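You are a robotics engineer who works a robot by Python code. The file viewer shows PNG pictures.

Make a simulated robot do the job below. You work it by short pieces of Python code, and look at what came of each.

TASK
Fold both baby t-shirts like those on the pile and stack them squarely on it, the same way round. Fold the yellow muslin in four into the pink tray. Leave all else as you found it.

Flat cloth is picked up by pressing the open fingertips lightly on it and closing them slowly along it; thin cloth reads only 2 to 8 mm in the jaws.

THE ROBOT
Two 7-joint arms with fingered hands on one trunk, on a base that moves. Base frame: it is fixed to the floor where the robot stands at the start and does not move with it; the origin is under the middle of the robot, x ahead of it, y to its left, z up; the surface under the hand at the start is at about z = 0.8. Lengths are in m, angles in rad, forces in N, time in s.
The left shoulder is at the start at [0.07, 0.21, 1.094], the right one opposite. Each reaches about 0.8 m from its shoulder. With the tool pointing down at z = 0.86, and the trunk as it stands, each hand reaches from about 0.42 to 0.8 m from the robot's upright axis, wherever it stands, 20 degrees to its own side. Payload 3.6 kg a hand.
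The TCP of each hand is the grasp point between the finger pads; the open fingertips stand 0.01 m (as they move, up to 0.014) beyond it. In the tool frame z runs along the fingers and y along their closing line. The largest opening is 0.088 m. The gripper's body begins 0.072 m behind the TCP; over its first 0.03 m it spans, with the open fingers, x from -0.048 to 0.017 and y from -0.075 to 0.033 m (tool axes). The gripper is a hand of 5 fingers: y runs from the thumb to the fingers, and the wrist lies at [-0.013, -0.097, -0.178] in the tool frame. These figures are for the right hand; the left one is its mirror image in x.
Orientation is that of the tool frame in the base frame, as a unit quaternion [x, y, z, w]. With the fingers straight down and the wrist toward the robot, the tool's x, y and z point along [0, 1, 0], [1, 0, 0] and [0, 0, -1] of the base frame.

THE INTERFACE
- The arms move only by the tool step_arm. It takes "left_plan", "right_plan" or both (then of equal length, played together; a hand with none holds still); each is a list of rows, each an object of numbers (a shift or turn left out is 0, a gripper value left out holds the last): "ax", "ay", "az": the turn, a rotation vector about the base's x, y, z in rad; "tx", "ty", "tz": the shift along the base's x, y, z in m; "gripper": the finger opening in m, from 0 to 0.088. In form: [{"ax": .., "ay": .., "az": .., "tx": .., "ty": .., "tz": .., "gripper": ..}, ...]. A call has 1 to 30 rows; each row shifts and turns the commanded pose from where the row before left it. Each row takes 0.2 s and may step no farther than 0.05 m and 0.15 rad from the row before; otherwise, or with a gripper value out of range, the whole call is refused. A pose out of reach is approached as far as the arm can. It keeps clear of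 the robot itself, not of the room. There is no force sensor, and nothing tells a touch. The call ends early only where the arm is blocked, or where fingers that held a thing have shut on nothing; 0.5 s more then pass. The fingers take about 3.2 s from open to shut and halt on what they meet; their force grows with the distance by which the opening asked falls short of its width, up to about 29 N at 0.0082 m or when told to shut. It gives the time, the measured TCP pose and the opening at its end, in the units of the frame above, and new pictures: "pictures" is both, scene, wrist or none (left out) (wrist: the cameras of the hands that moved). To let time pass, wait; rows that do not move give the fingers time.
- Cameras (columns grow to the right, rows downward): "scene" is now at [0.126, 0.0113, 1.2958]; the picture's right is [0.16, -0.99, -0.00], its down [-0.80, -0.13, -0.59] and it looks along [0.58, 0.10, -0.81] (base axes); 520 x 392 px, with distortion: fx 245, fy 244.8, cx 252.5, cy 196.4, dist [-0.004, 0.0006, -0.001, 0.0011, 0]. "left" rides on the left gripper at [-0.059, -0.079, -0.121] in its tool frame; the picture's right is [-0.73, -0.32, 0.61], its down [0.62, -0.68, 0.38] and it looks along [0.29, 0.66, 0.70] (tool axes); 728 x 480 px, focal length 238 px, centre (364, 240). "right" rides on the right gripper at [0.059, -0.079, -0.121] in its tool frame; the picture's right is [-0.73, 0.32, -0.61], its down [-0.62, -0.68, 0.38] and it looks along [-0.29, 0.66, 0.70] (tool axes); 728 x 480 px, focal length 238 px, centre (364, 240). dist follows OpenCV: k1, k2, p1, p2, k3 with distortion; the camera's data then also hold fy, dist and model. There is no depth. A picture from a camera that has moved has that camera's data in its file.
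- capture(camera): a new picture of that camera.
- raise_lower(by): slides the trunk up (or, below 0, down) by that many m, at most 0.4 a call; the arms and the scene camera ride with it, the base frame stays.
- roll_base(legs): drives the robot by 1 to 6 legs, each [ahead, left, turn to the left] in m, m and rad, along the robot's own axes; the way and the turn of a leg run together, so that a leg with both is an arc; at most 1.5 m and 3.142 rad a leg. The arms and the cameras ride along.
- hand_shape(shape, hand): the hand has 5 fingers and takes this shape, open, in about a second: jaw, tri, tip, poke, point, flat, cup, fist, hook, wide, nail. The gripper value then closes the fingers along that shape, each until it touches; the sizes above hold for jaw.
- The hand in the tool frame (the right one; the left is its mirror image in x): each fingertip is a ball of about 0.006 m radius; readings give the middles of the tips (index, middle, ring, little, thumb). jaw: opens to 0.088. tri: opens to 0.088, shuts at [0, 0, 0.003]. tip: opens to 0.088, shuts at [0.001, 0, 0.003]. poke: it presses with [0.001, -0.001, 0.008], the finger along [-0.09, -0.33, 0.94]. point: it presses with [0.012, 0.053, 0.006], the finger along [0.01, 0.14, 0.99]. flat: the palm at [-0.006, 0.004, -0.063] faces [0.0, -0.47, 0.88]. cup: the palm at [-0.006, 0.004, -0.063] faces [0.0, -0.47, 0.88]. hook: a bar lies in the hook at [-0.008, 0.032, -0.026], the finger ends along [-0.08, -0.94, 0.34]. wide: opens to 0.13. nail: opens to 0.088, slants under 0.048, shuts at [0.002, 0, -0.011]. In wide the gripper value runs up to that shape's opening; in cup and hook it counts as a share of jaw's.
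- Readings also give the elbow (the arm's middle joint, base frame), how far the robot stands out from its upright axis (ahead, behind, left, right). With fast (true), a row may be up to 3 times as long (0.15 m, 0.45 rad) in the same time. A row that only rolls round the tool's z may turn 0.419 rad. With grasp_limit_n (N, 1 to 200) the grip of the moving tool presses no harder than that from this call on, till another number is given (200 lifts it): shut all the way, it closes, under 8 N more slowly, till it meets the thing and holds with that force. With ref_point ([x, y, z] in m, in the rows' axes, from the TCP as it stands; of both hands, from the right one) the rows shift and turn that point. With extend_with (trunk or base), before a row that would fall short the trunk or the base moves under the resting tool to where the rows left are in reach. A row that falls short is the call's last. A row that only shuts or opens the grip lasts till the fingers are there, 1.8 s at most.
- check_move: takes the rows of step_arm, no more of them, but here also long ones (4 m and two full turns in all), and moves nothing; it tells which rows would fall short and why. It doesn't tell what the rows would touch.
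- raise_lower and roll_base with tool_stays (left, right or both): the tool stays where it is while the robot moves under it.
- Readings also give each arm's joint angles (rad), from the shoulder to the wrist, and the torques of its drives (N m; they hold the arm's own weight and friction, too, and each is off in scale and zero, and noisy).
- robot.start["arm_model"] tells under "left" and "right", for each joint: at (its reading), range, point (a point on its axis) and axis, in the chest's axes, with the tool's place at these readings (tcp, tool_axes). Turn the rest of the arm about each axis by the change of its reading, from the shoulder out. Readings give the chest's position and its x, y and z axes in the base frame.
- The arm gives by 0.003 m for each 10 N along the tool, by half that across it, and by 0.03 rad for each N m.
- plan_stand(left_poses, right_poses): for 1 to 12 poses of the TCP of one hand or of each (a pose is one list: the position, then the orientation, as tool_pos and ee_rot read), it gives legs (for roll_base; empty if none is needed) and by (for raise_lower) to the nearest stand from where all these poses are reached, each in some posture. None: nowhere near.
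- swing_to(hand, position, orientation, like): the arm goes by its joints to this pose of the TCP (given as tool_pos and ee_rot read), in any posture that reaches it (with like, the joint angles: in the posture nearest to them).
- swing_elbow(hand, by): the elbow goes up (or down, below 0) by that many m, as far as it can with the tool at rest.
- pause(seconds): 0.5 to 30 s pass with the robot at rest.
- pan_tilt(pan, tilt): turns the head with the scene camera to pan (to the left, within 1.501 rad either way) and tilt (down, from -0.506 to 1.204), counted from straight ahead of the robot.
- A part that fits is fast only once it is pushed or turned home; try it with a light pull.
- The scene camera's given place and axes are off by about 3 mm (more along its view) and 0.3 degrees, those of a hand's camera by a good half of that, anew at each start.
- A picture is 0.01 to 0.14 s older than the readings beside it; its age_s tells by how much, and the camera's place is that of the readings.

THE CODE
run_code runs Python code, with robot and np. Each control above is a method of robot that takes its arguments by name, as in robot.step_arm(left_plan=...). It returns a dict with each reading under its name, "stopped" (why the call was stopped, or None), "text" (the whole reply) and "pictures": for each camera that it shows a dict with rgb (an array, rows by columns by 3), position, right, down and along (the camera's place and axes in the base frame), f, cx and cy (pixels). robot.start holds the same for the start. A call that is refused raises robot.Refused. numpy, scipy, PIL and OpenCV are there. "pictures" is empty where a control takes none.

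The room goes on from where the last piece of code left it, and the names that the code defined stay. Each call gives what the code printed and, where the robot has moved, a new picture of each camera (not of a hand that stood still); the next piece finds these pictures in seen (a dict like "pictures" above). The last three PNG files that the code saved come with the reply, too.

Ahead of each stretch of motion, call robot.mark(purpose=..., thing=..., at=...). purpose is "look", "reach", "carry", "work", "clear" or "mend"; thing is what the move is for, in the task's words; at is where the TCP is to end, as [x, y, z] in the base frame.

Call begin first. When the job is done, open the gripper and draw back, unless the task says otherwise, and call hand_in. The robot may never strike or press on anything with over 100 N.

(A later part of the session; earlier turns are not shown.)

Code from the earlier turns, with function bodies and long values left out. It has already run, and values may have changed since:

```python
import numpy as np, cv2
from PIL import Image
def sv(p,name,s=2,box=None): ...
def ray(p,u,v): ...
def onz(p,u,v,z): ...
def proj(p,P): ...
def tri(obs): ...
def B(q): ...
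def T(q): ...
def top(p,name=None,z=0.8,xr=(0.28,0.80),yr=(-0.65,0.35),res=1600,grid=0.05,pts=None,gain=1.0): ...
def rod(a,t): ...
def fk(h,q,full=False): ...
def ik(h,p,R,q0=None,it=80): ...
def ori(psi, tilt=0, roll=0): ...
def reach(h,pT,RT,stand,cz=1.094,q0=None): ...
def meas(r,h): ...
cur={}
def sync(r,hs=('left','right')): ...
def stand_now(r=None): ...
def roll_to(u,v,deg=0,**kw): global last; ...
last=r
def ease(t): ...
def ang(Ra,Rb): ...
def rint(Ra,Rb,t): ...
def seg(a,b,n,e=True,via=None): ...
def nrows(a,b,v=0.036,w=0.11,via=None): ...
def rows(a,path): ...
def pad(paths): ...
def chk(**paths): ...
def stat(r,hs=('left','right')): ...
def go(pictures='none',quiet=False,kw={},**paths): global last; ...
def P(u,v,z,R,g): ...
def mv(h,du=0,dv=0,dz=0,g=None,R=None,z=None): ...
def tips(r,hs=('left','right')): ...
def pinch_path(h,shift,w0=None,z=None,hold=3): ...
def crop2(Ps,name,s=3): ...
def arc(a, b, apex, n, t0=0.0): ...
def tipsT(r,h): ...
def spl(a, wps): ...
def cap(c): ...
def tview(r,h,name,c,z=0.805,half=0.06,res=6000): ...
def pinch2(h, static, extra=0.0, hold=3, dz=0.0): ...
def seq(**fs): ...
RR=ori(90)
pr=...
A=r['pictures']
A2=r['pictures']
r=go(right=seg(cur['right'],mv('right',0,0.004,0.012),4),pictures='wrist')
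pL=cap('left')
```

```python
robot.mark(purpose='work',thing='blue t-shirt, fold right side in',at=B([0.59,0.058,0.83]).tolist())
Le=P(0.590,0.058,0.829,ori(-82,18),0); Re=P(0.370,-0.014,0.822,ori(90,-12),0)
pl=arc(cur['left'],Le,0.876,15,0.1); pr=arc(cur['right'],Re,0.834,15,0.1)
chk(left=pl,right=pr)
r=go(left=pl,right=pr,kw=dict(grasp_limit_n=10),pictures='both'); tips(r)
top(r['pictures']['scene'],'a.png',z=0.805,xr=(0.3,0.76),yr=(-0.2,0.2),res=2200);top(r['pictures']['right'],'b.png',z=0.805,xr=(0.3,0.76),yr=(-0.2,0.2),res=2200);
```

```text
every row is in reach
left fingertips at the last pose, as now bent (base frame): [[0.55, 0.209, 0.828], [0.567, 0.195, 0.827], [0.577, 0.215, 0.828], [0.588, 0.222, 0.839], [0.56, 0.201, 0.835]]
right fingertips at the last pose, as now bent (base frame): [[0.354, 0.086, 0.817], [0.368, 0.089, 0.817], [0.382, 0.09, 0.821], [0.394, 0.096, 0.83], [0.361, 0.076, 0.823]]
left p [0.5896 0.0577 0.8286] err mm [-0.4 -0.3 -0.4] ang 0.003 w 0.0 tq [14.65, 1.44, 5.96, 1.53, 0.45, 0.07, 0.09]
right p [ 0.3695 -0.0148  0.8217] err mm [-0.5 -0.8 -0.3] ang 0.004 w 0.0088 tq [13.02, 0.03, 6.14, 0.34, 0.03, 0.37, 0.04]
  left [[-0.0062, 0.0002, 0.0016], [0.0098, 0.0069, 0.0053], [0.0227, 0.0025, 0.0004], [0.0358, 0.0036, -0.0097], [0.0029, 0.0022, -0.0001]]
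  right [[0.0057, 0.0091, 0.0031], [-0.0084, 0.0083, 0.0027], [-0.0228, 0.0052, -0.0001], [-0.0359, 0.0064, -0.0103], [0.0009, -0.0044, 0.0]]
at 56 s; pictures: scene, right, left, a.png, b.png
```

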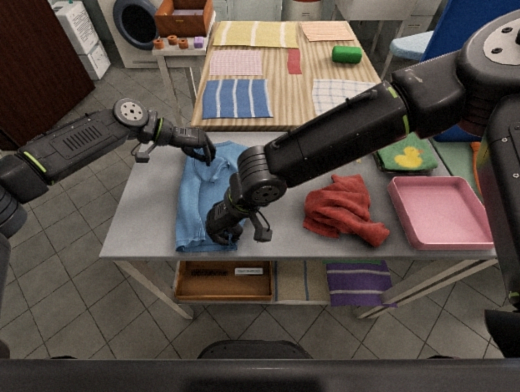

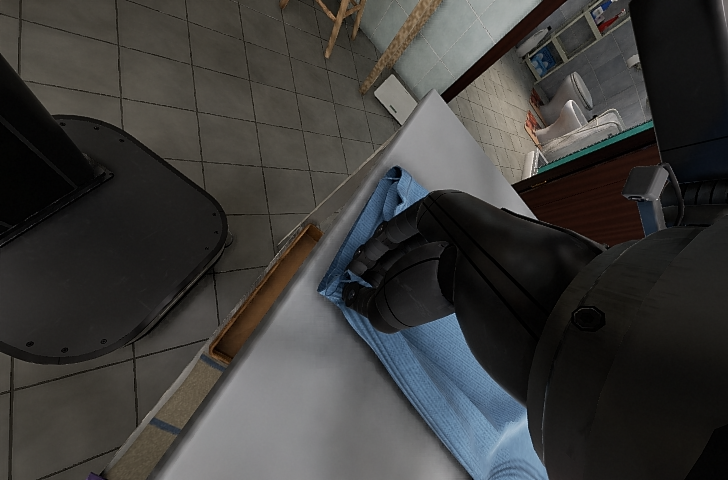

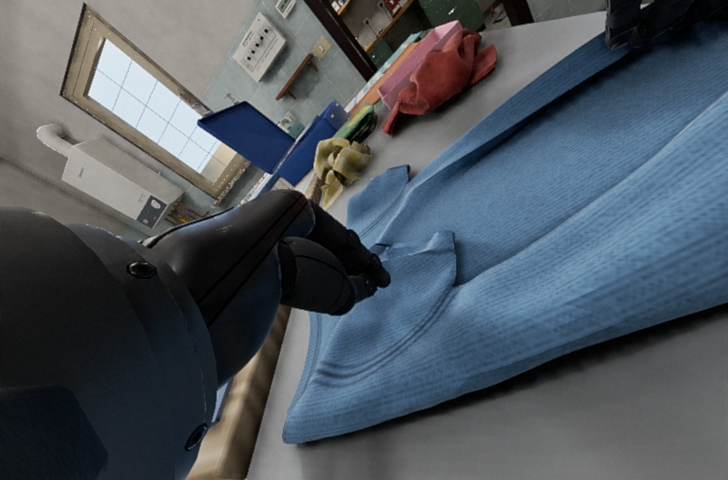

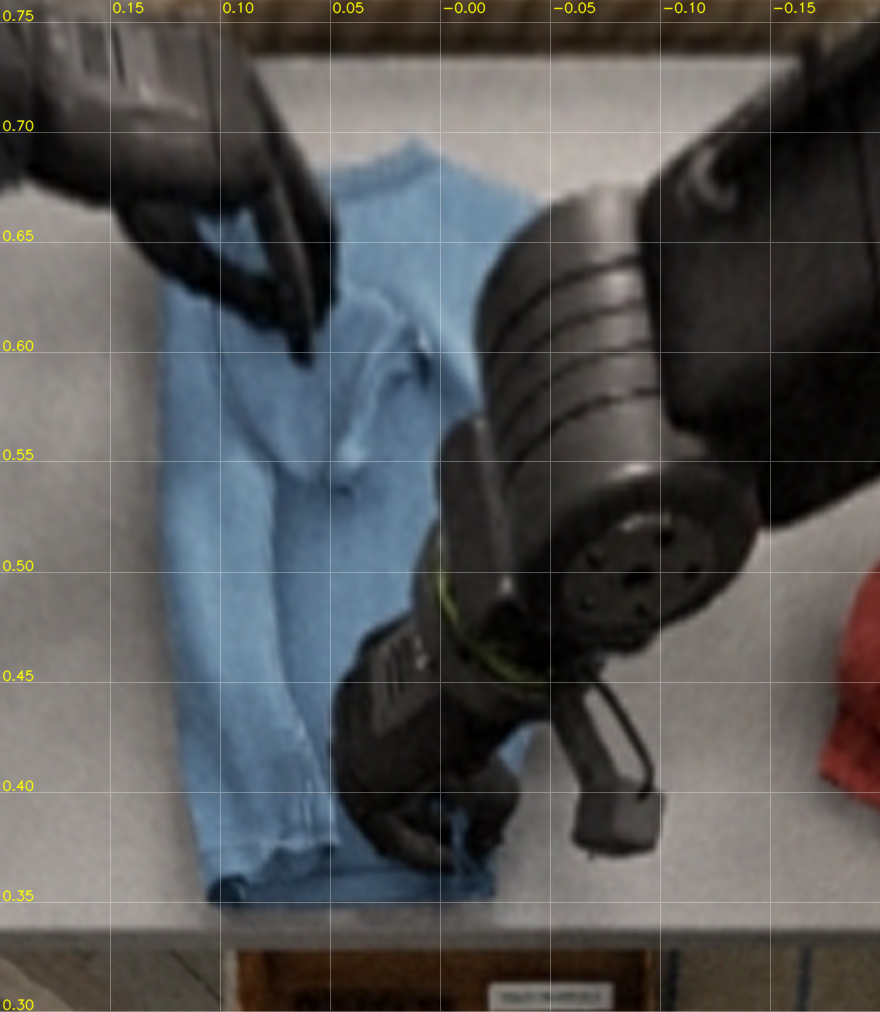

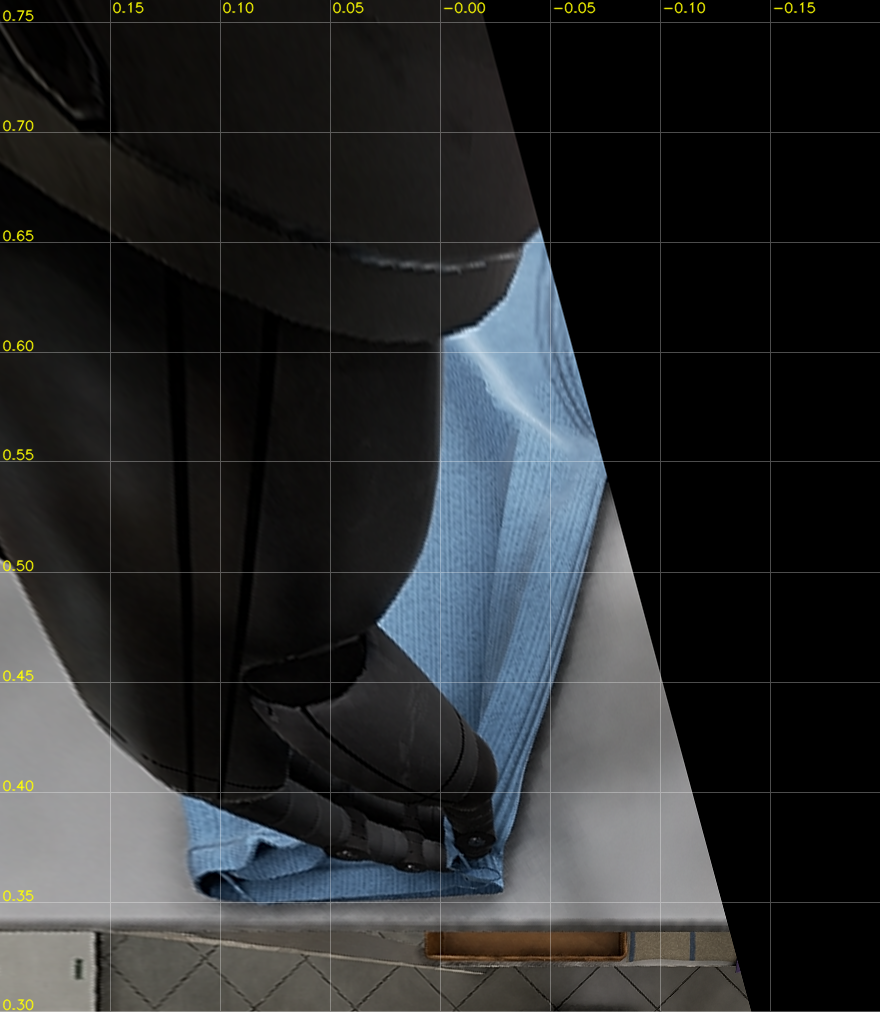

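```python
robot.mark(purpose='mend',thing='blue t-shirt, right cuff',at=B([0.588,-0.11,0.83]).tolist())
Lg=P(0.588,-0.108,0.832,ori(-103),0.028)
pl=seg(cur['left'],Lg,9,via=[0.59,-0.02,0.885])
r=go(left=pl,pictures='wrist')
tview(r,'left','a.png',Lg[0],half=0.08); crop2([(r['pictures'],'left')],'b.png',4)
```

```text
left p [ 0.588  -0.1091  0.8319] err mm [-0.  -1.1 -0.1] ang 0.002 w 0.0286 tq [16.34, 0.17, 4.69, 1.3, 0.33, 0.12, 0.06]
at 59 s; pictures: scene, left, a.png, b.png
```

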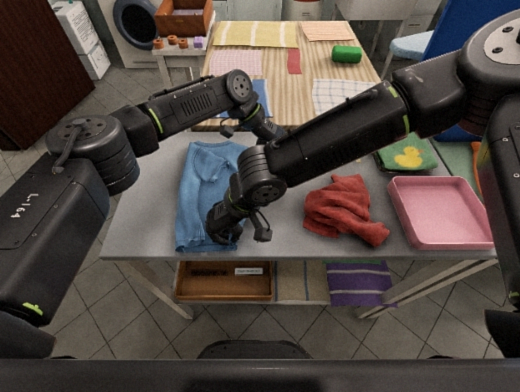

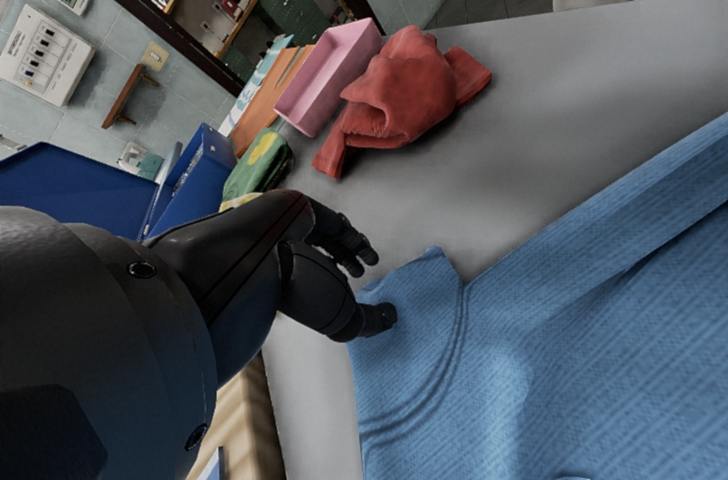

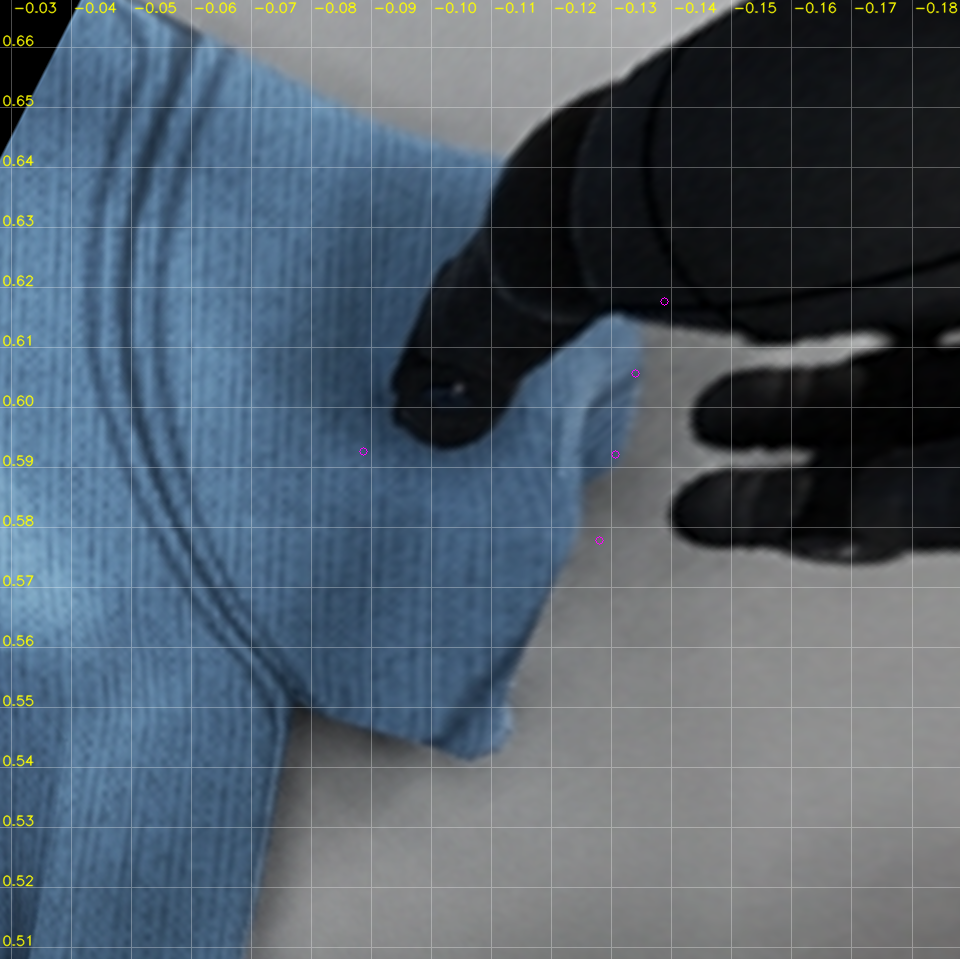

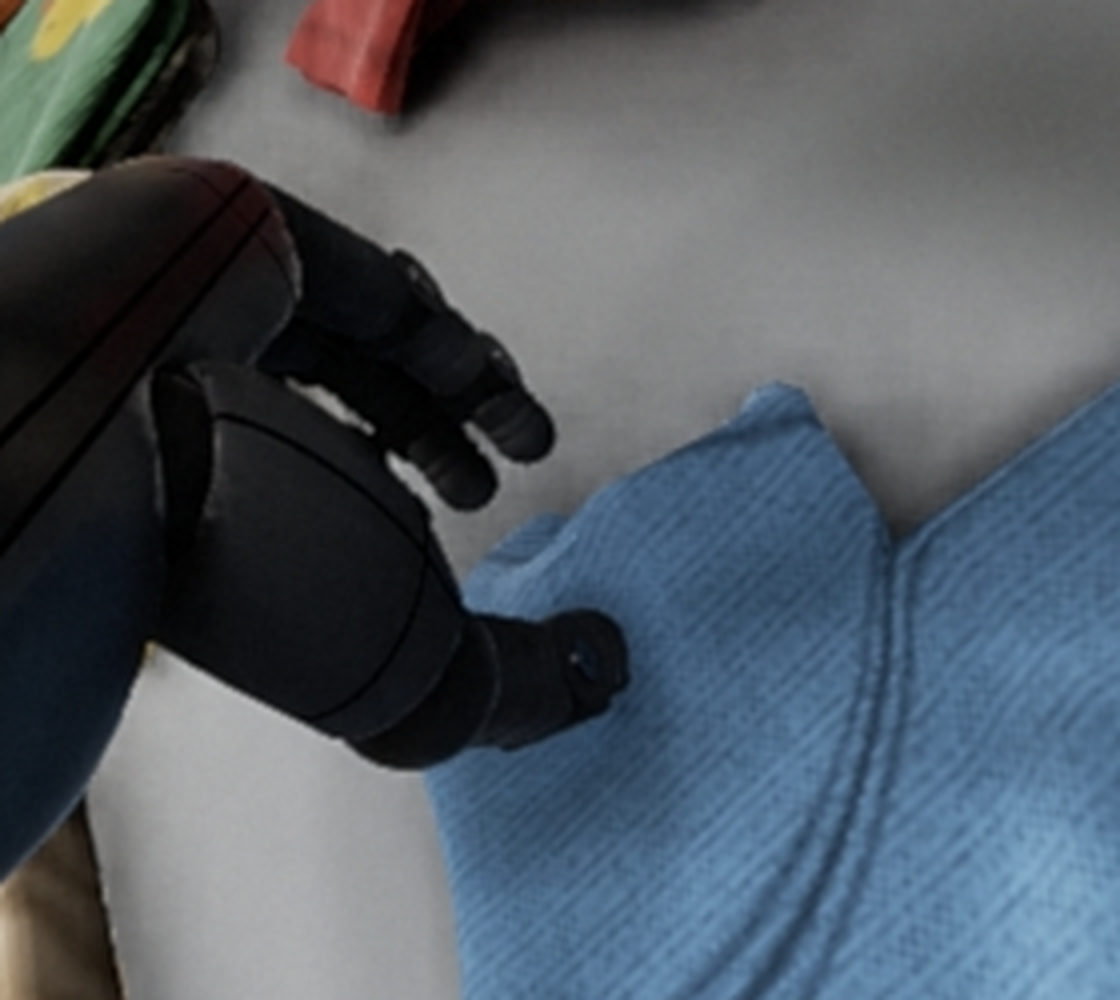

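```python
go(left=seg(cur['left'],mv('left',0.003,0.003,z=0.8095),5),kw=dict(grasp_limit_n=10))
r=go(left=pinch2('left','thumb',extra=0.004,hold=4),pictures='wrist'); tips(r,['left']); A=r['pictures']
robot.mark(purpose='work',thing='blue t-shirt, fold right sleeve in',at=B([0.59,0.05,0.83]).tolist())
r=go(left=seg(cur['left'],mv('left',0,0.010,0.028),4),pictures='wrist'); tips(r,['left'])
crop2([(A,'left'),(r['pictures'],'left')],'a.png')
```

```text
left p [ 0.5914 -0.1065  0.8107] err mm [ 0.4 -1.5  1.2] ang 0.003 w 0.0288 tq [14.61, -0.72, 3.66, 0.83, 0.09, 0.05, -0.03]
left p [ 0.5945 -0.0908  0.8099] err mm [-0.1 -1.4  0.4] ang 0.002 w 0.0097 tq [15.4, 0.14, 3.83, 0.71, 0.17, -0.1, 0.02]
  left [[-0.0049, 0.0094, 0.0027], [0.0093, 0.0086, 0.0024], [0.0231, 0.0062, 0.001], [0.0356, 0.0073, -0.0102], [-0.001, -0.0037, 0.0007]]
left p [ 0.5948 -0.0804  0.8372] err mm [ 0.2 -1.  -0.3] ang 0.002 w 0.0057 tq [17.11, 0.04, 4.59, 1.03, 0.32, 0.1, 0.05]
  left [[-0.0057, 0.0085, 0.0031], [0.0094, 0.0081, 0.0032], [0.023, 0.0039, 0.0012], [0.0356, 0.0059, -0.0105], [-0.0007, -0.0051, 0.0013]]
at 63 s; pictures: scene, left, a.png
```

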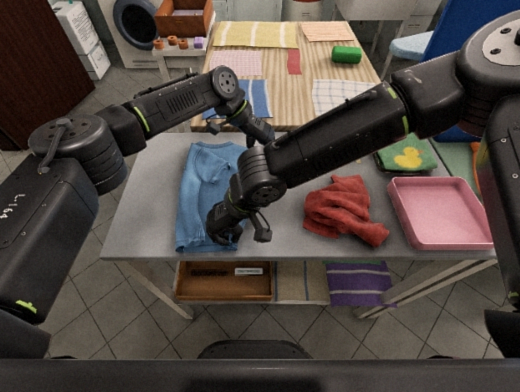

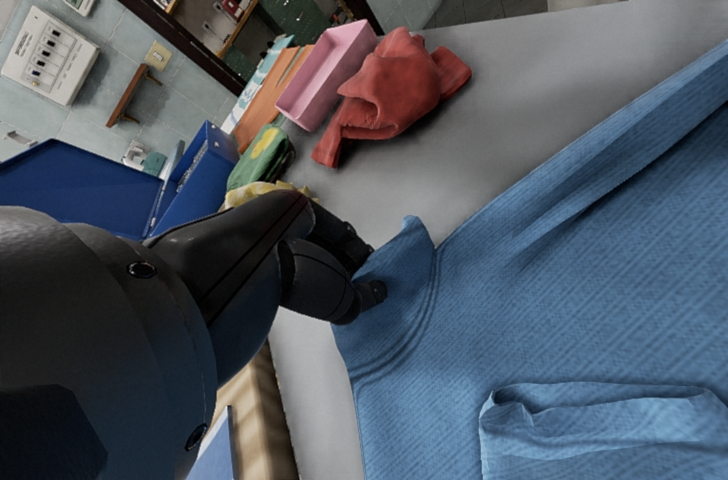

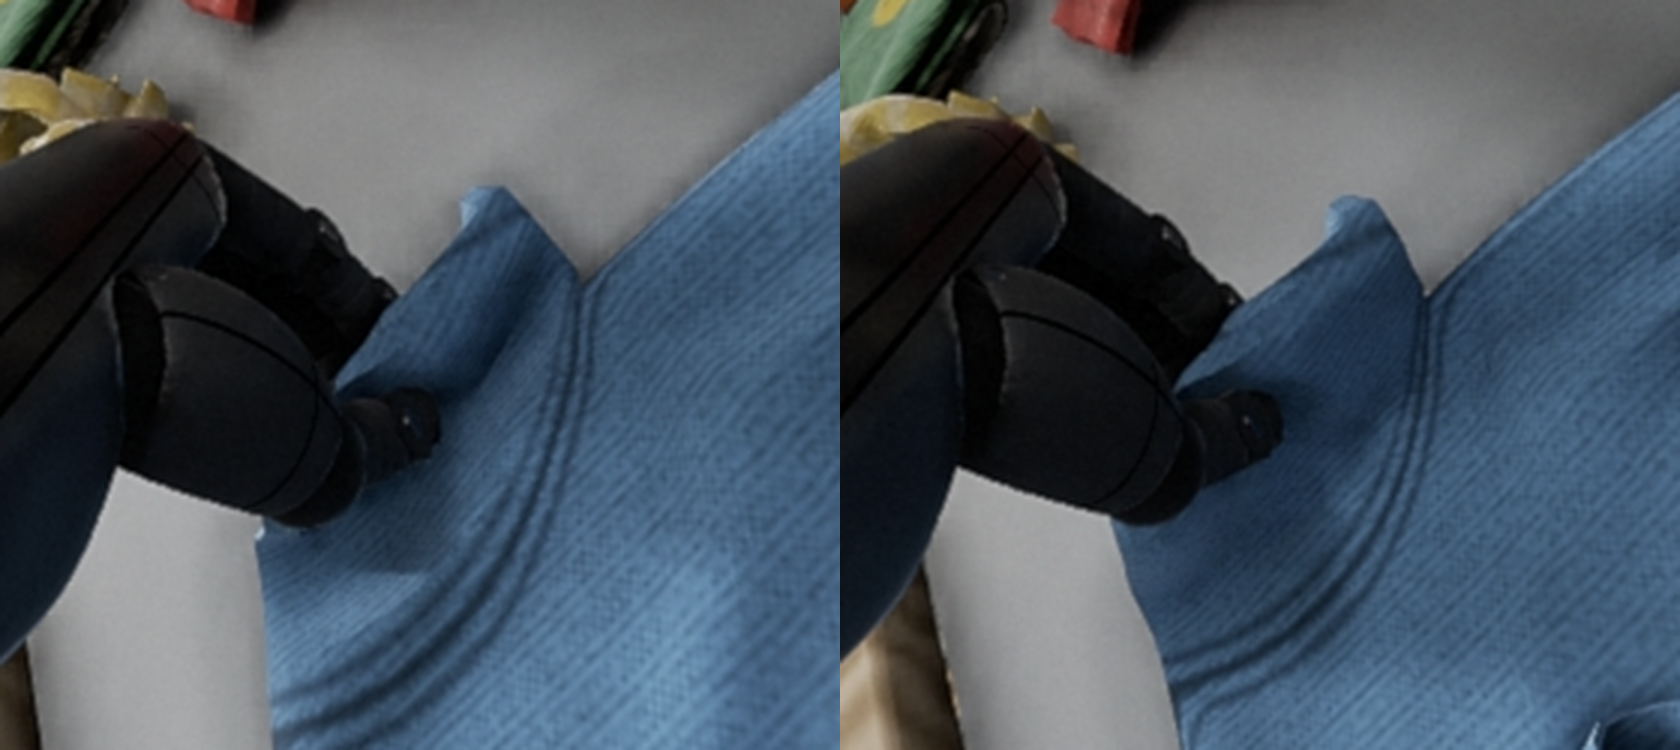

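```python
Le=P(0.594,0.042,0.829,ori(-82,18),0)
pl=arc(cur['left'],Le,0.864,13,0.1)
r=go(left=pl,pictures='both'); tips(r)
pR=cap('right')
top(r['pictures']['scene'],'a.png',z=0.805,xr=(0.3,0.76),yr=(-0.2,0.2),res=2200);top(pR,'b.png',z=0.805,xr=(0.3,0.76),yr=(-0.2,0.2),res=2200); sv(pR,'c.png',5,(260,240,560,480))
```

```text
left p [0.594  0.0422 0.8293] err mm [0.  0.2 0.3] ang 0.005 w 0.0053 tq [14.2, 1.97, 6.23, 1.37, 0.52, 0.18, 0.02]
  left [[-0.0048, 0.008, 0.0023], [0.0094, 0.0081, 0.0032], [0.0238, 0.0029, 0.0011], [0.0356, 0.0051, -0.01], [-0.0004, -0.005, 0.0012]]
  right [[0.0057, 0.0091, 0.0031], [-0.0084, 0.0083, 0.0027], [-0.0228, 0.0052, -0.0001], [-0.0359, 0.0064, -0.0103], [0.0009, -0.0044, 0.0]]
at 67 s; pictures: scene, left, a.png, b.png, c.png
```

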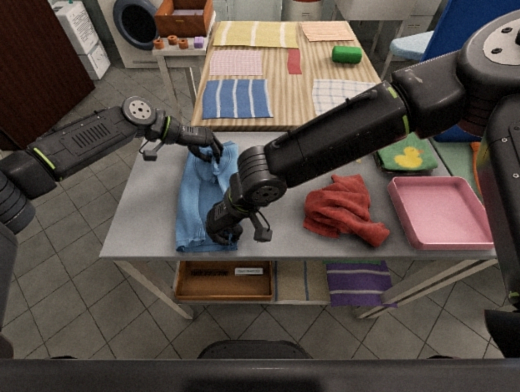

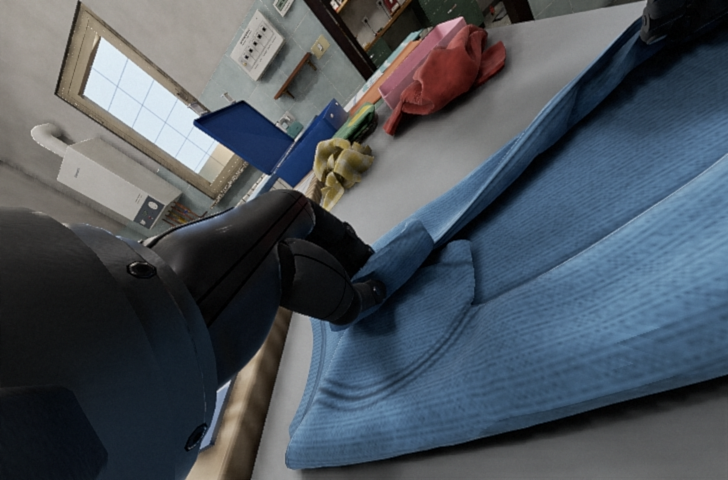

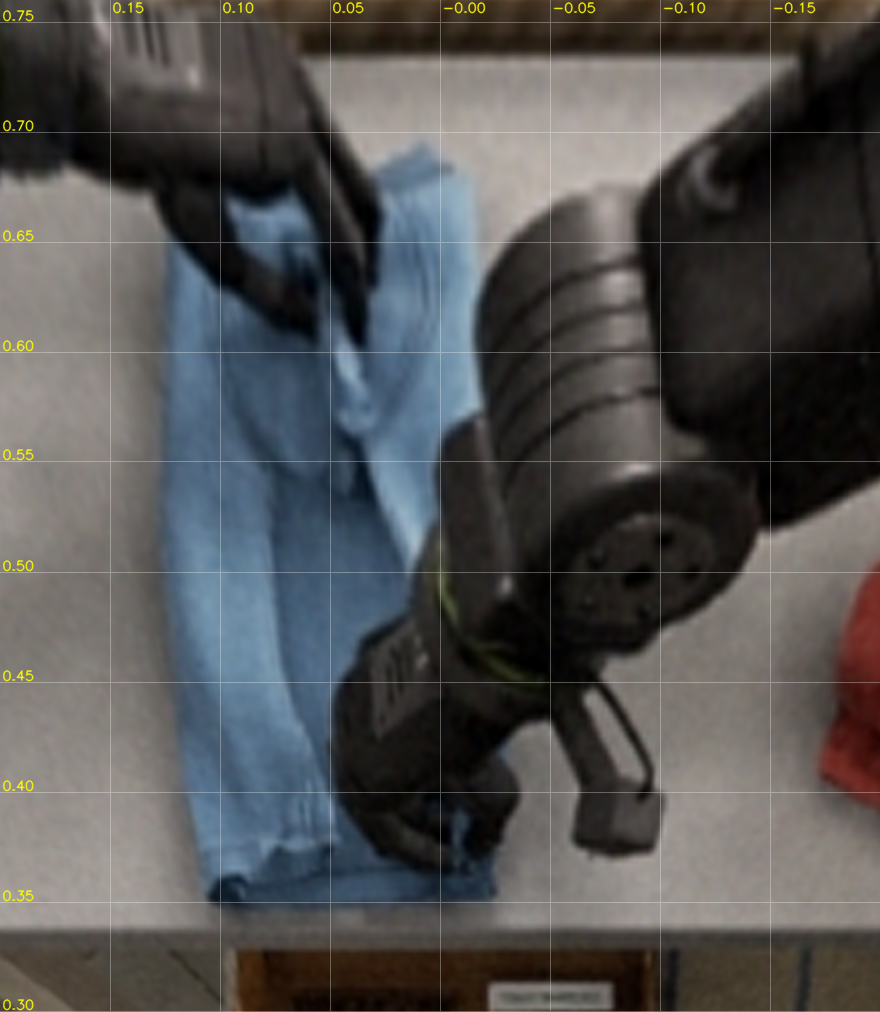

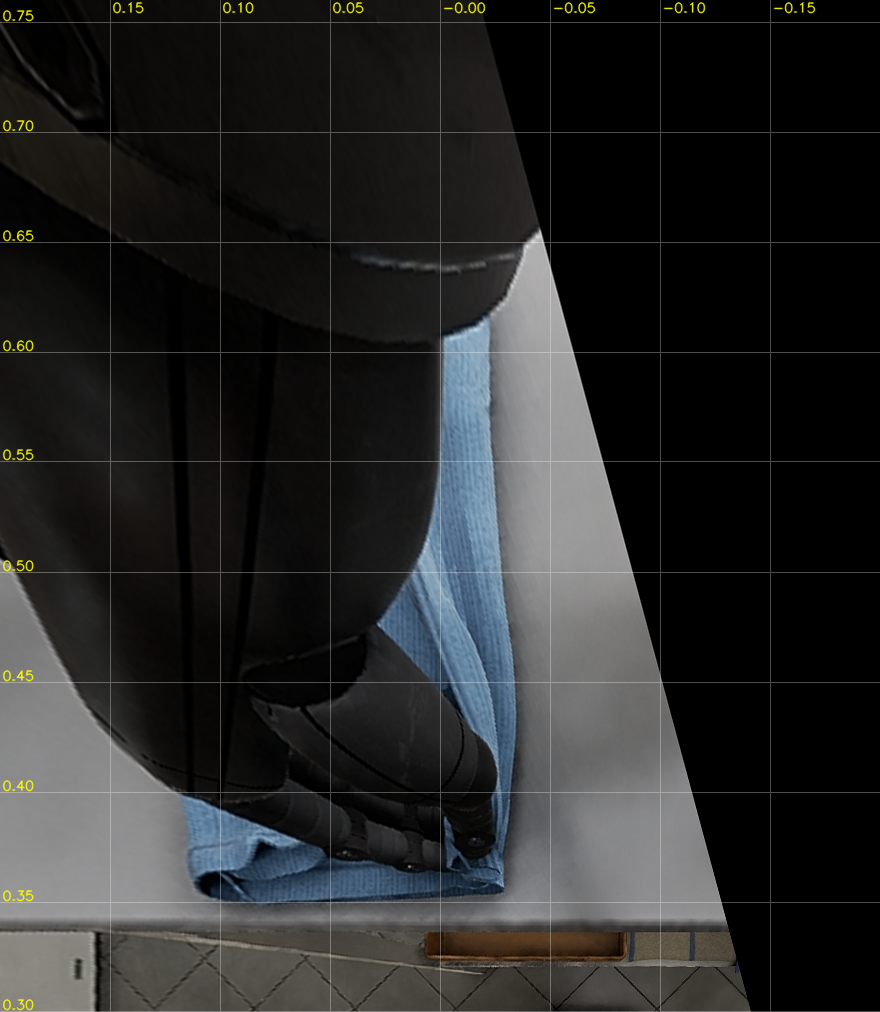

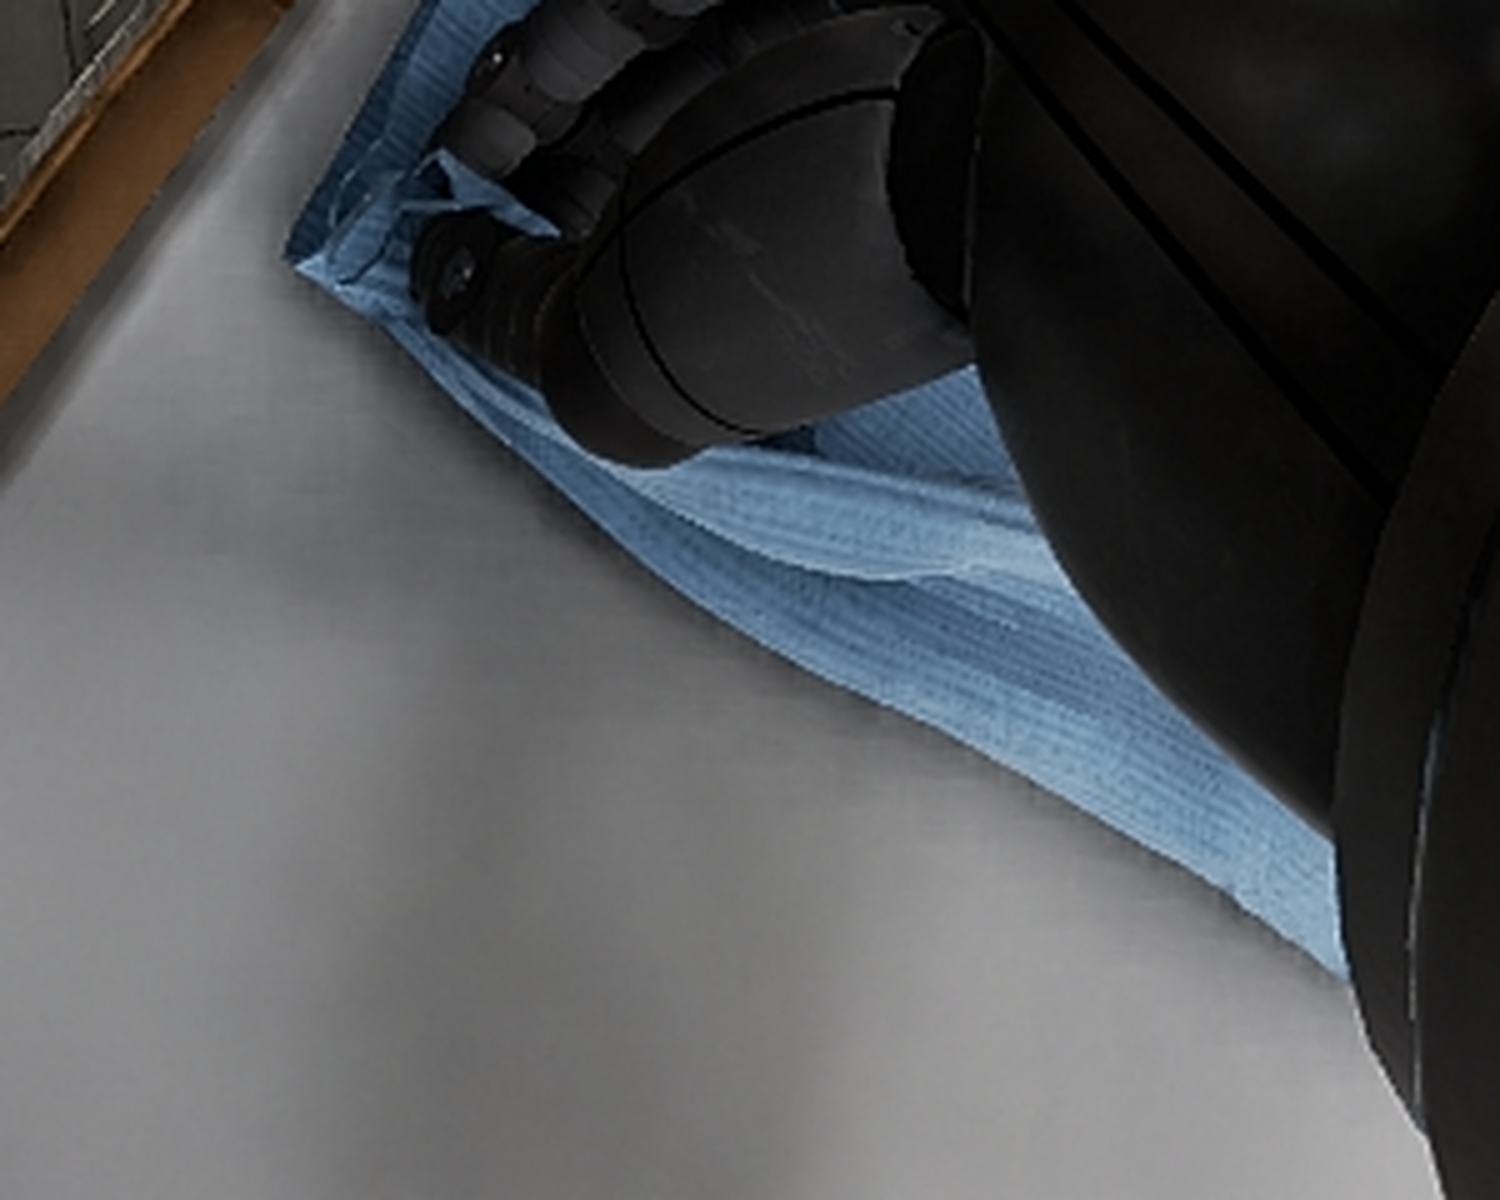

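```python
robot.mark(purpose='clear',thing='blue t-shirt',at=B([0.60,0.13,0.87]).tolist())
pl=spl(cur['left'],[(P(0.593,0.056,0.829,ori(-82,6),0.026),3),(P(0.591,0.076,0.829,ori(-82,-5),0.026),3),(P(0.589,0.112,0.8295,ori(-80,-10),0.026),4),(P(0.60,0.135,0.875,ori(-62,0),0.026),5)])
pr=spl(cur['right'],[(P(0.370,-0.004,0.822,ori(90,0),0.026),3),(P(0.371,0.008,0.823,ori(90,12),0.026),3),(P(0.372,0.05,0.8255,ori(90,14),0.026),5),(P(0.385,0.05,0.865,ori(80,8),0.026),4)])
chk(left=pl,right=pr)
r=go(left=pl,right=pr,pictures='both')
def three(Ps,z=0.808,xr=(0.3,0.76),yr=(-0.1,0.2),res=1800,name='a.png',grid=0.05,gain=1.0):
    Image.fromarray(np.hstack([top(p,None,z=z,xr=xr,yr=yr,res=res,grid=grid,gain=gain) for p in Ps])).save(name)
three([r['pictures'][c] for c in('scene','left','right')])
```

```text
every row is in reach
left fingertips at the last pose, as now bent (base frame): [[0.548, 0.274, 0.872], [0.558, 0.283, 0.872], [0.565, 0.297, 0.874], [0.576, 0.304, 0.885], [0.543, 0.287, 0.874]]
right fingertips at the last pose, as now bent (base frame): [[0.353, 0.154, 0.863], [0.367, 0.154, 0.863], [0.382, 0.152, 0.865], [0.395, 0.153, 0.875], [0.358, 0.141, 0.864]]
left p [0.6002 0.1349 0.8751] err mm [ 0.2 -0.1  0.1] ang 0.008 w 0.0257 tq [13.87, -0.31, 6.41, 0.25, 0.2, 0.25, -0.01]
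right p [0.3842 0.0491 0.8648] err mm [-0.8 -0.9 -0.2] ang 0.003 w 0.0249 tq [13.3, -1.11, 6.95, 1.11, -0.13, 0.52, 0.03]
at 70 s; pictures: scene, right, left, a.png
```

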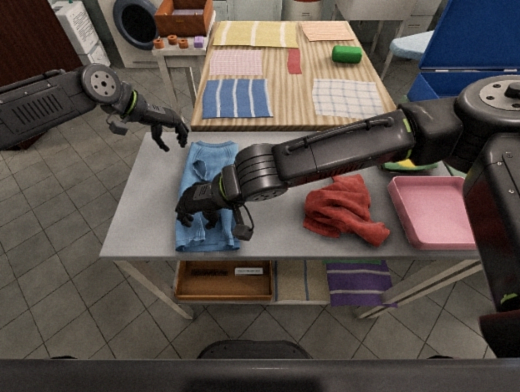

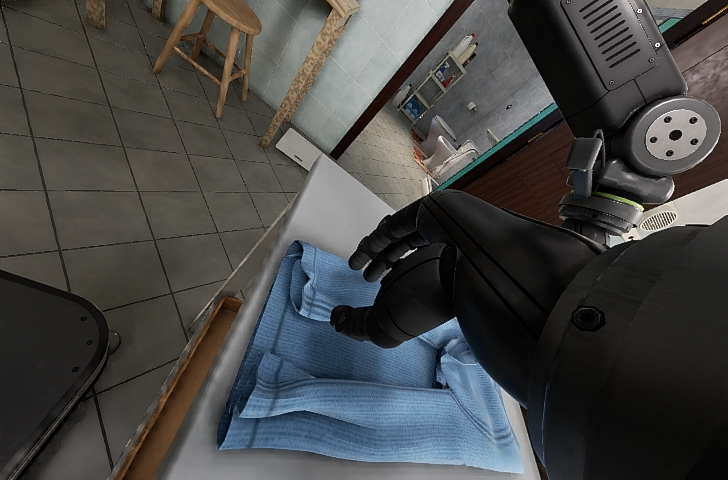

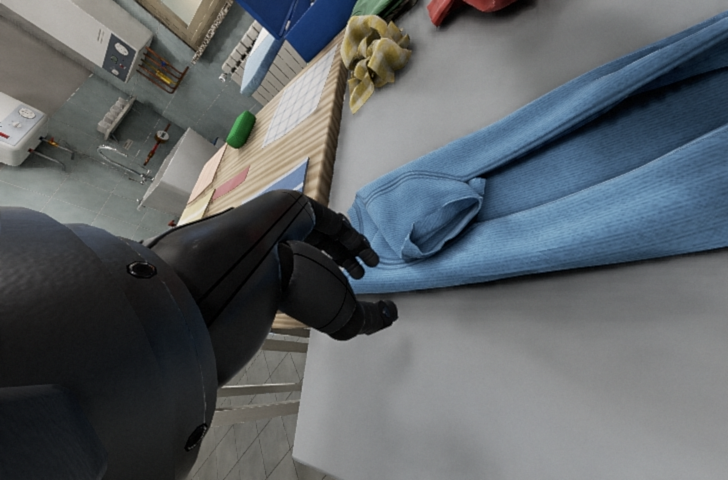

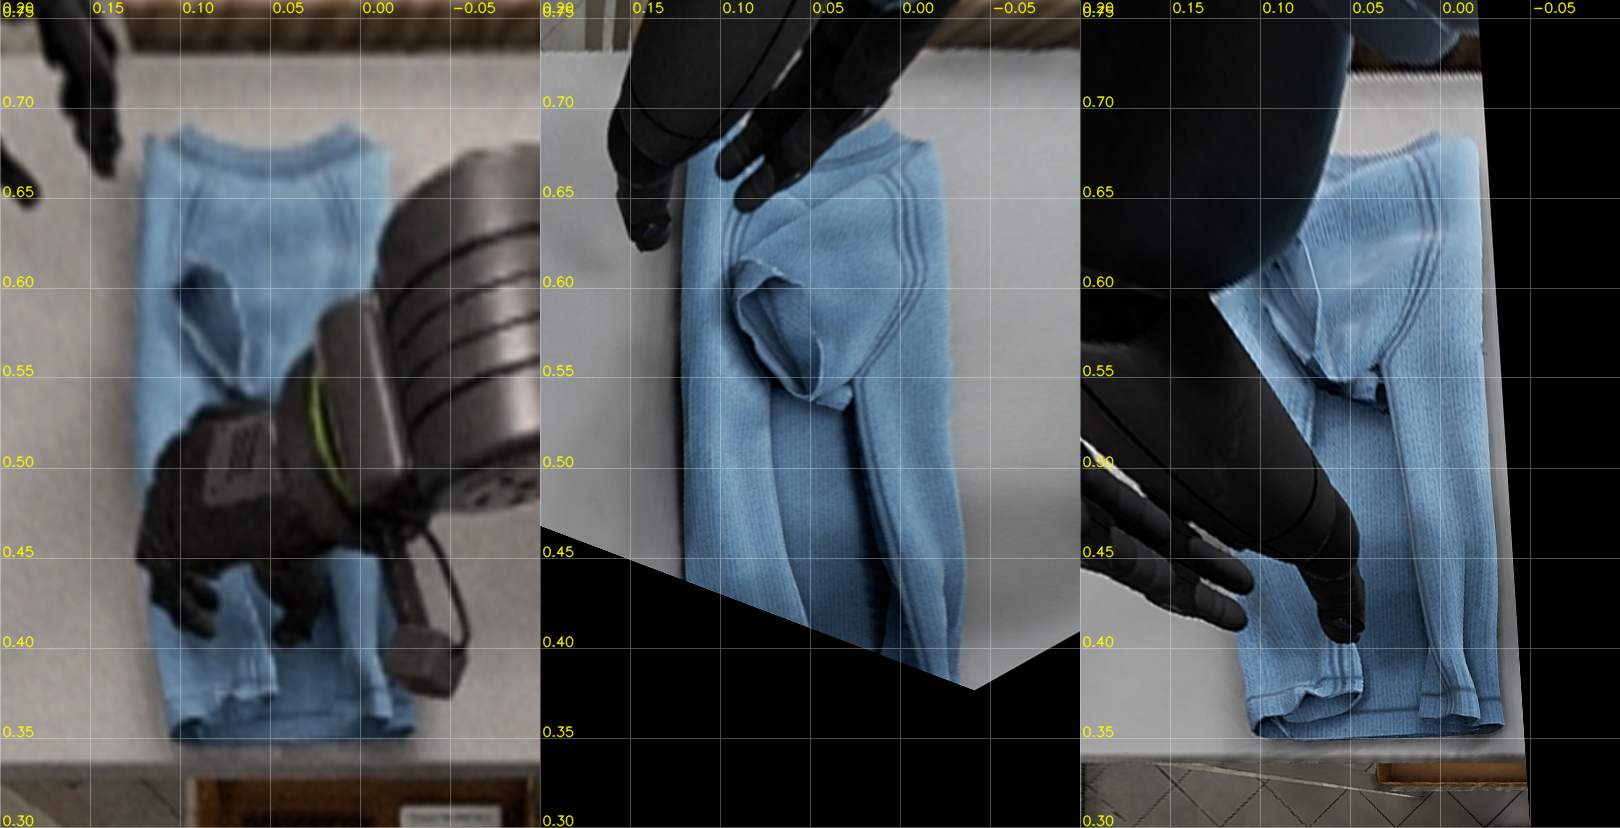

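```python
W=0.030
Lg=P(0.668,0.102,0.835,ori(-32),W); Rg=P(0.668,0.004,0.835,ori(32),W)
pl=seg(cur['left'],Lg,12,via=[0.66,0.125,0.875]); pr=seg(cur['right'],Rg,12,via=[0.58,-0.03,0.89])
for psi,tl,ue in[(32,0,0.378),(45,0,0.378),(45,15,0.378),(55,15,0.378),(55,-10,0.335)]:
    Le=P(ue,0.088,0.835,ori(-psi,tl),0); Re=P(ue,-0.010,0.835,ori(psi,tl),0)
    print(psi,tl); chk(left=pl[1::2]+arc(Lg,Le,0.925,14),right=pr[1::2]+arc(Rg,Re,0.925,14))
```

```text
32 0
left hand would fall short: row 18, 19, 20 (row 18: joint 4 at its end (1 is at the shoulder); short by 0.008 m and 0.0 rad; the last pose is in reach with the trunk moved by 0.05 m; with extend_with the robot looks for a place from which the rows are in reach)
left fingertips at the last pose, as now bent (base frame): [[0.36, 0.171, 0.832], [0.364, 0.185, 0.831], [0.368, 0.198, 0.834], [0.374, 0.21, 0.845], [0.324, 0.187, 0.833]]
right fingertips at the last pose, as now bent (base frame): [[0.377, 0.103, 0.831], [0.387, 0.093, 0.831], [0.397, 0.084, 0.835], [0.407, 0.077, 0.845], [0.354, 0.071, 0.833]]
45 0
every row is in reach
left fingertips at the last pose, as now bent (base frame): [[0.357, 0.167, 0.832], [0.365, 0.18, 0.831], [0.371, 0.192, 0.834], [0.38, 0.202, 0.845], [0.326, 0.191, 0.833]]
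right fingertips at the last pose, as now bent (base frame): [[0.373, 0.104, 0.831], [0.385, 0.097, 0.831], [0.397, 0.09, 0.835], [0.408, 0.086, 0.845], [0.357, 0.068, 0.833]]
45 15
left hand would fall short: row 18, 19, 20 (row 18: joint 4 at its end (1 is at the shoulder); short by 0.017 m and 0.017 rad; the last pose is in reach with the trunk moved by 0.05 m; with extend_with the robot looks for a place from which the rows are in reach)
left fingertips at the last pose, as now bent (base frame): [[0.357, 0.167, 0.837], [0.365, 0.18, 0.836], [0.371, 0.192, 0.839], [0.377, 0.204, 0.85], [0.327, 0.191, 0.828]]
right fingertips at the last pose, as now bent (base frame): [[0.373, 0.105, 0.836], [0.385, 0.098, 0.836], [0.396, 0.09, 0.84], [0.406, 0.083, 0.85], [0.358, 0.069, 0.828]]
55 15
every row is in reach
left fingertips at the last pose, as now bent (base frame): [[0.355, 0.165, 0.837], [0.365, 0.176, 0.836], [0.372, 0.187, 0.839], [0.38, 0.197, 0.85], [0.329, 0.194, 0.828]]
right fingertips at the last pose, as now bent (base frame): [[0.369, 0.105, 0.836], [0.383, 0.101, 0.836], [0.395, 0.095, 0.84], [0.406, 0.09, 0.85], [0.361, 0.068, 0.828]]
55 -10
left hand would fall short: row 18, 19, 20 (row 18: joint 4 at its end (1 is at the shoulder); short by 0.01 m and 0.017 rad; the last pose is in reach with the trunk moved by 0.05 m; with extend_with the robot looks for a place from which the rows are in reach)
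left fingertips at the last pose, as now bent (base frame): [[0.312, 0.155, 0.828], [0.322, 0.167, 0.828], [0.331, 0.176, 0.83], [0.342, 0.184, 0.841], [0.286, 0.184, 0.836]]
right fingertips at the last pose, as now bent (base frame): [[0.327, 0.093, 0.827], [0.34, 0.088, 0.827], [0.354, 0.084, 0.831], [0.366, 0.084, 0.841], [0.319, 0.056, 0.836]]
at 70 s; pictures: scene
```

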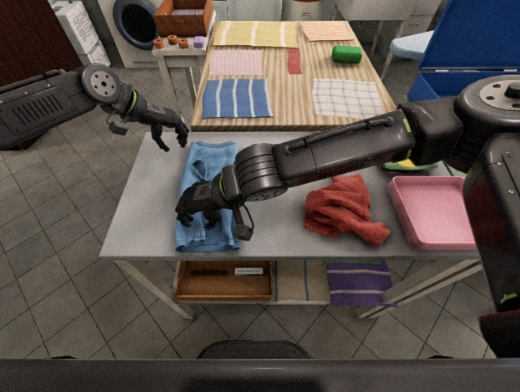

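```python
st=stand_now(); print(st)
for cz in (1.094,1.14,1.17,1.2):
    o=[]
    for h,p,R in [('right',[0.67,0.004,0.812],ori(32)),('left',[0.67,0.102,0.812],ori(-32)),('left',[0.378,0.088,0.83],ori(-36,10)),('left',[0.33,0.088,0.83],ori(-36,-10)),('right',[0.33,-0.01,0.83],ori(36,-10))]:
        q,e=reach(h,p,R,st,cz,q0=last[h+'_joint angles']); o.append((round(e,4),round(q[3],2)))
    print(cz,o)
# swivel range of one hand at the packet's middle
for cz in (1.094,1.17,1.22):
  for h,sg0 in(('left',-1),('right',1)):
    for c in([0.44,0.045],[0.48,0.045],[0.52,0.045]):
        s=''
        for sg in(-1,1):
            q=np.array(last[h+'_joint angles']); la=None
            for psi in np.arange(sg0*60,sg*260,sg*10):
                q,e=reach(h,c+[0.82],ori(psi),st,cz,q)
                if e<2e-3: la=psi
                elif la is not None: break
            s+=' %s'%la
        print(cz,h,c,s)
```

```text
(np.float64(0.015116639949600564), np.float64(-0.062081295062475464), np.float64(-0.2864788975654119))
1.094 [(np.float64(0.0002), np.float64(0.88)), (np.float64(0.0), np.float64(1.23)), (np.float64(0.0171), np.float64(2.48)), (np.float64(0.0254), np.float64(2.48)), (np.float64(0.0), np.float64(2.27))]
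1.14 [(np.float64(0.0001), np.float64(0.77)), (np.float64(0.0), np.float64(1.15)), (np.float64(0.0), np.float64(2.47)), (np.float64(0.0114), np.float64(2.48)), (np.float64(0.0001), np.float64(2.22))]
1.17 [(np.float64(0.0001), np.float64(0.66)), (np.float64(0.0001), np.float64(1.08)), (np.float64(0.0001), np.float64(2.4)), (np.float64(0.0001), np.float64(2.48)), (np.float64(0.0001), np.float64(2.17))]
1.2 [(np.float64(0.0001), np.float64(0.48)), (np.float64(0.0002), np.float64(1.0)), (np.float64(0.0), np.float64(2.32)), (np.float64(0.0001), np.float64(2.41)), (np.float64(0.0001), np.float64(2.11))]
1.094 left [0.44, 0.045]  -220 90
1.094 left [0.48, 0.045]  -170 100
1.094 left [0.52, 0.045]  -150 100
1.094 right [0.44, 0.045]  -40 160
1.094 right [0.48, 0.045]  -40 150
1.094 right [0.52, 0.045]  -40 140
1.17 left [0.44, 0.045]  -230 70
1.17 left [0.48, 0.045]  -190 90
1.17 left [0.52, 0.045]  -160 100
1.17 right [0.44, 0.045]  -30 170
1.17 right [0.48, 0.045]  -40 150
1.17 right [0.52, 0.045]  -40 130
1.22 left [0.44, 0.045]  -240 60
1.22 left [0.48, 0.045]  -190 90
1.22 left [0.52, 0.045]  -150 110
1.22 right [0.44, 0.045]  -30 160
1.22 right [0.48, 0.045]  -40 140
1.22 right [0.52, 0.045]  -40 120
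at 70 s; pictures: none, as the robot has not moved
```

```python
def trunk(by,**kw):
    global last
    r=robot.raise_lower(by=by,**kw); last=r; sync(r); print('chest',r['chest position'],r['stopped']); return r
robot.mark(purpose='reach',thing='blue t-shirt, shoulders',at=B([0.668,0.102,0.835]).tolist())
trunk(0.07)
W=0.030
Lg=P(0.668,0.101,0.832,ori(-32),W); Rg=P(0.668,0.005,0.832,ori(32),W)
pl=seg(cur['left'],Lg,12,via=[0.66,0.125,0.90]); pr=seg(cur['right'],Rg,12,via=[0.60,-0.03,0.91])
chk(left=pl,right=pr)
r=go(left=pl,right=pr,pictures='both')
Image.fromarray(np.hstack([tview(r,'left',None,[0.66,0.085],z=0.808),tview(r,'right',None,[0.66,0.02],z=0.808)])).save('a.png')
```

```text
chest [0.0325, -0.0515, 1.1665] None
every row is in reach
left fingertips at the last pose, as now bent (base frame): [[0.637, 0.257, 0.83], [0.641, 0.272, 0.829], [0.645, 0.284, 0.832], [0.651, 0.296, 0.843], [0.601, 0.274, 0.831]]
right fingertips at the last pose, as now bent (base frame): [[0.654, 0.192, 0.828], [0.664, 0.182, 0.828], [0.675, 0.173, 0.832], [0.685, 0.166, 0.842], [0.631, 0.16, 0.83]]
left p [0.6679 0.1013 0.8325] err mm [-0.1  0.3  0.5] ang 0.002 w 0.029 tq [15.82, 0.69, 5.37, -0.05, -0.05, 0.38, 0.02]
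right p [0.668  0.0053 0.8327] err mm [-0.   0.3  0.7] ang 0.005 w 0.0284 tq [16.64, -1.91, 5.59, -0.27, -0.03, 0.49, 0.0]
at 75 s; pictures: scene, right, left, a.png
```

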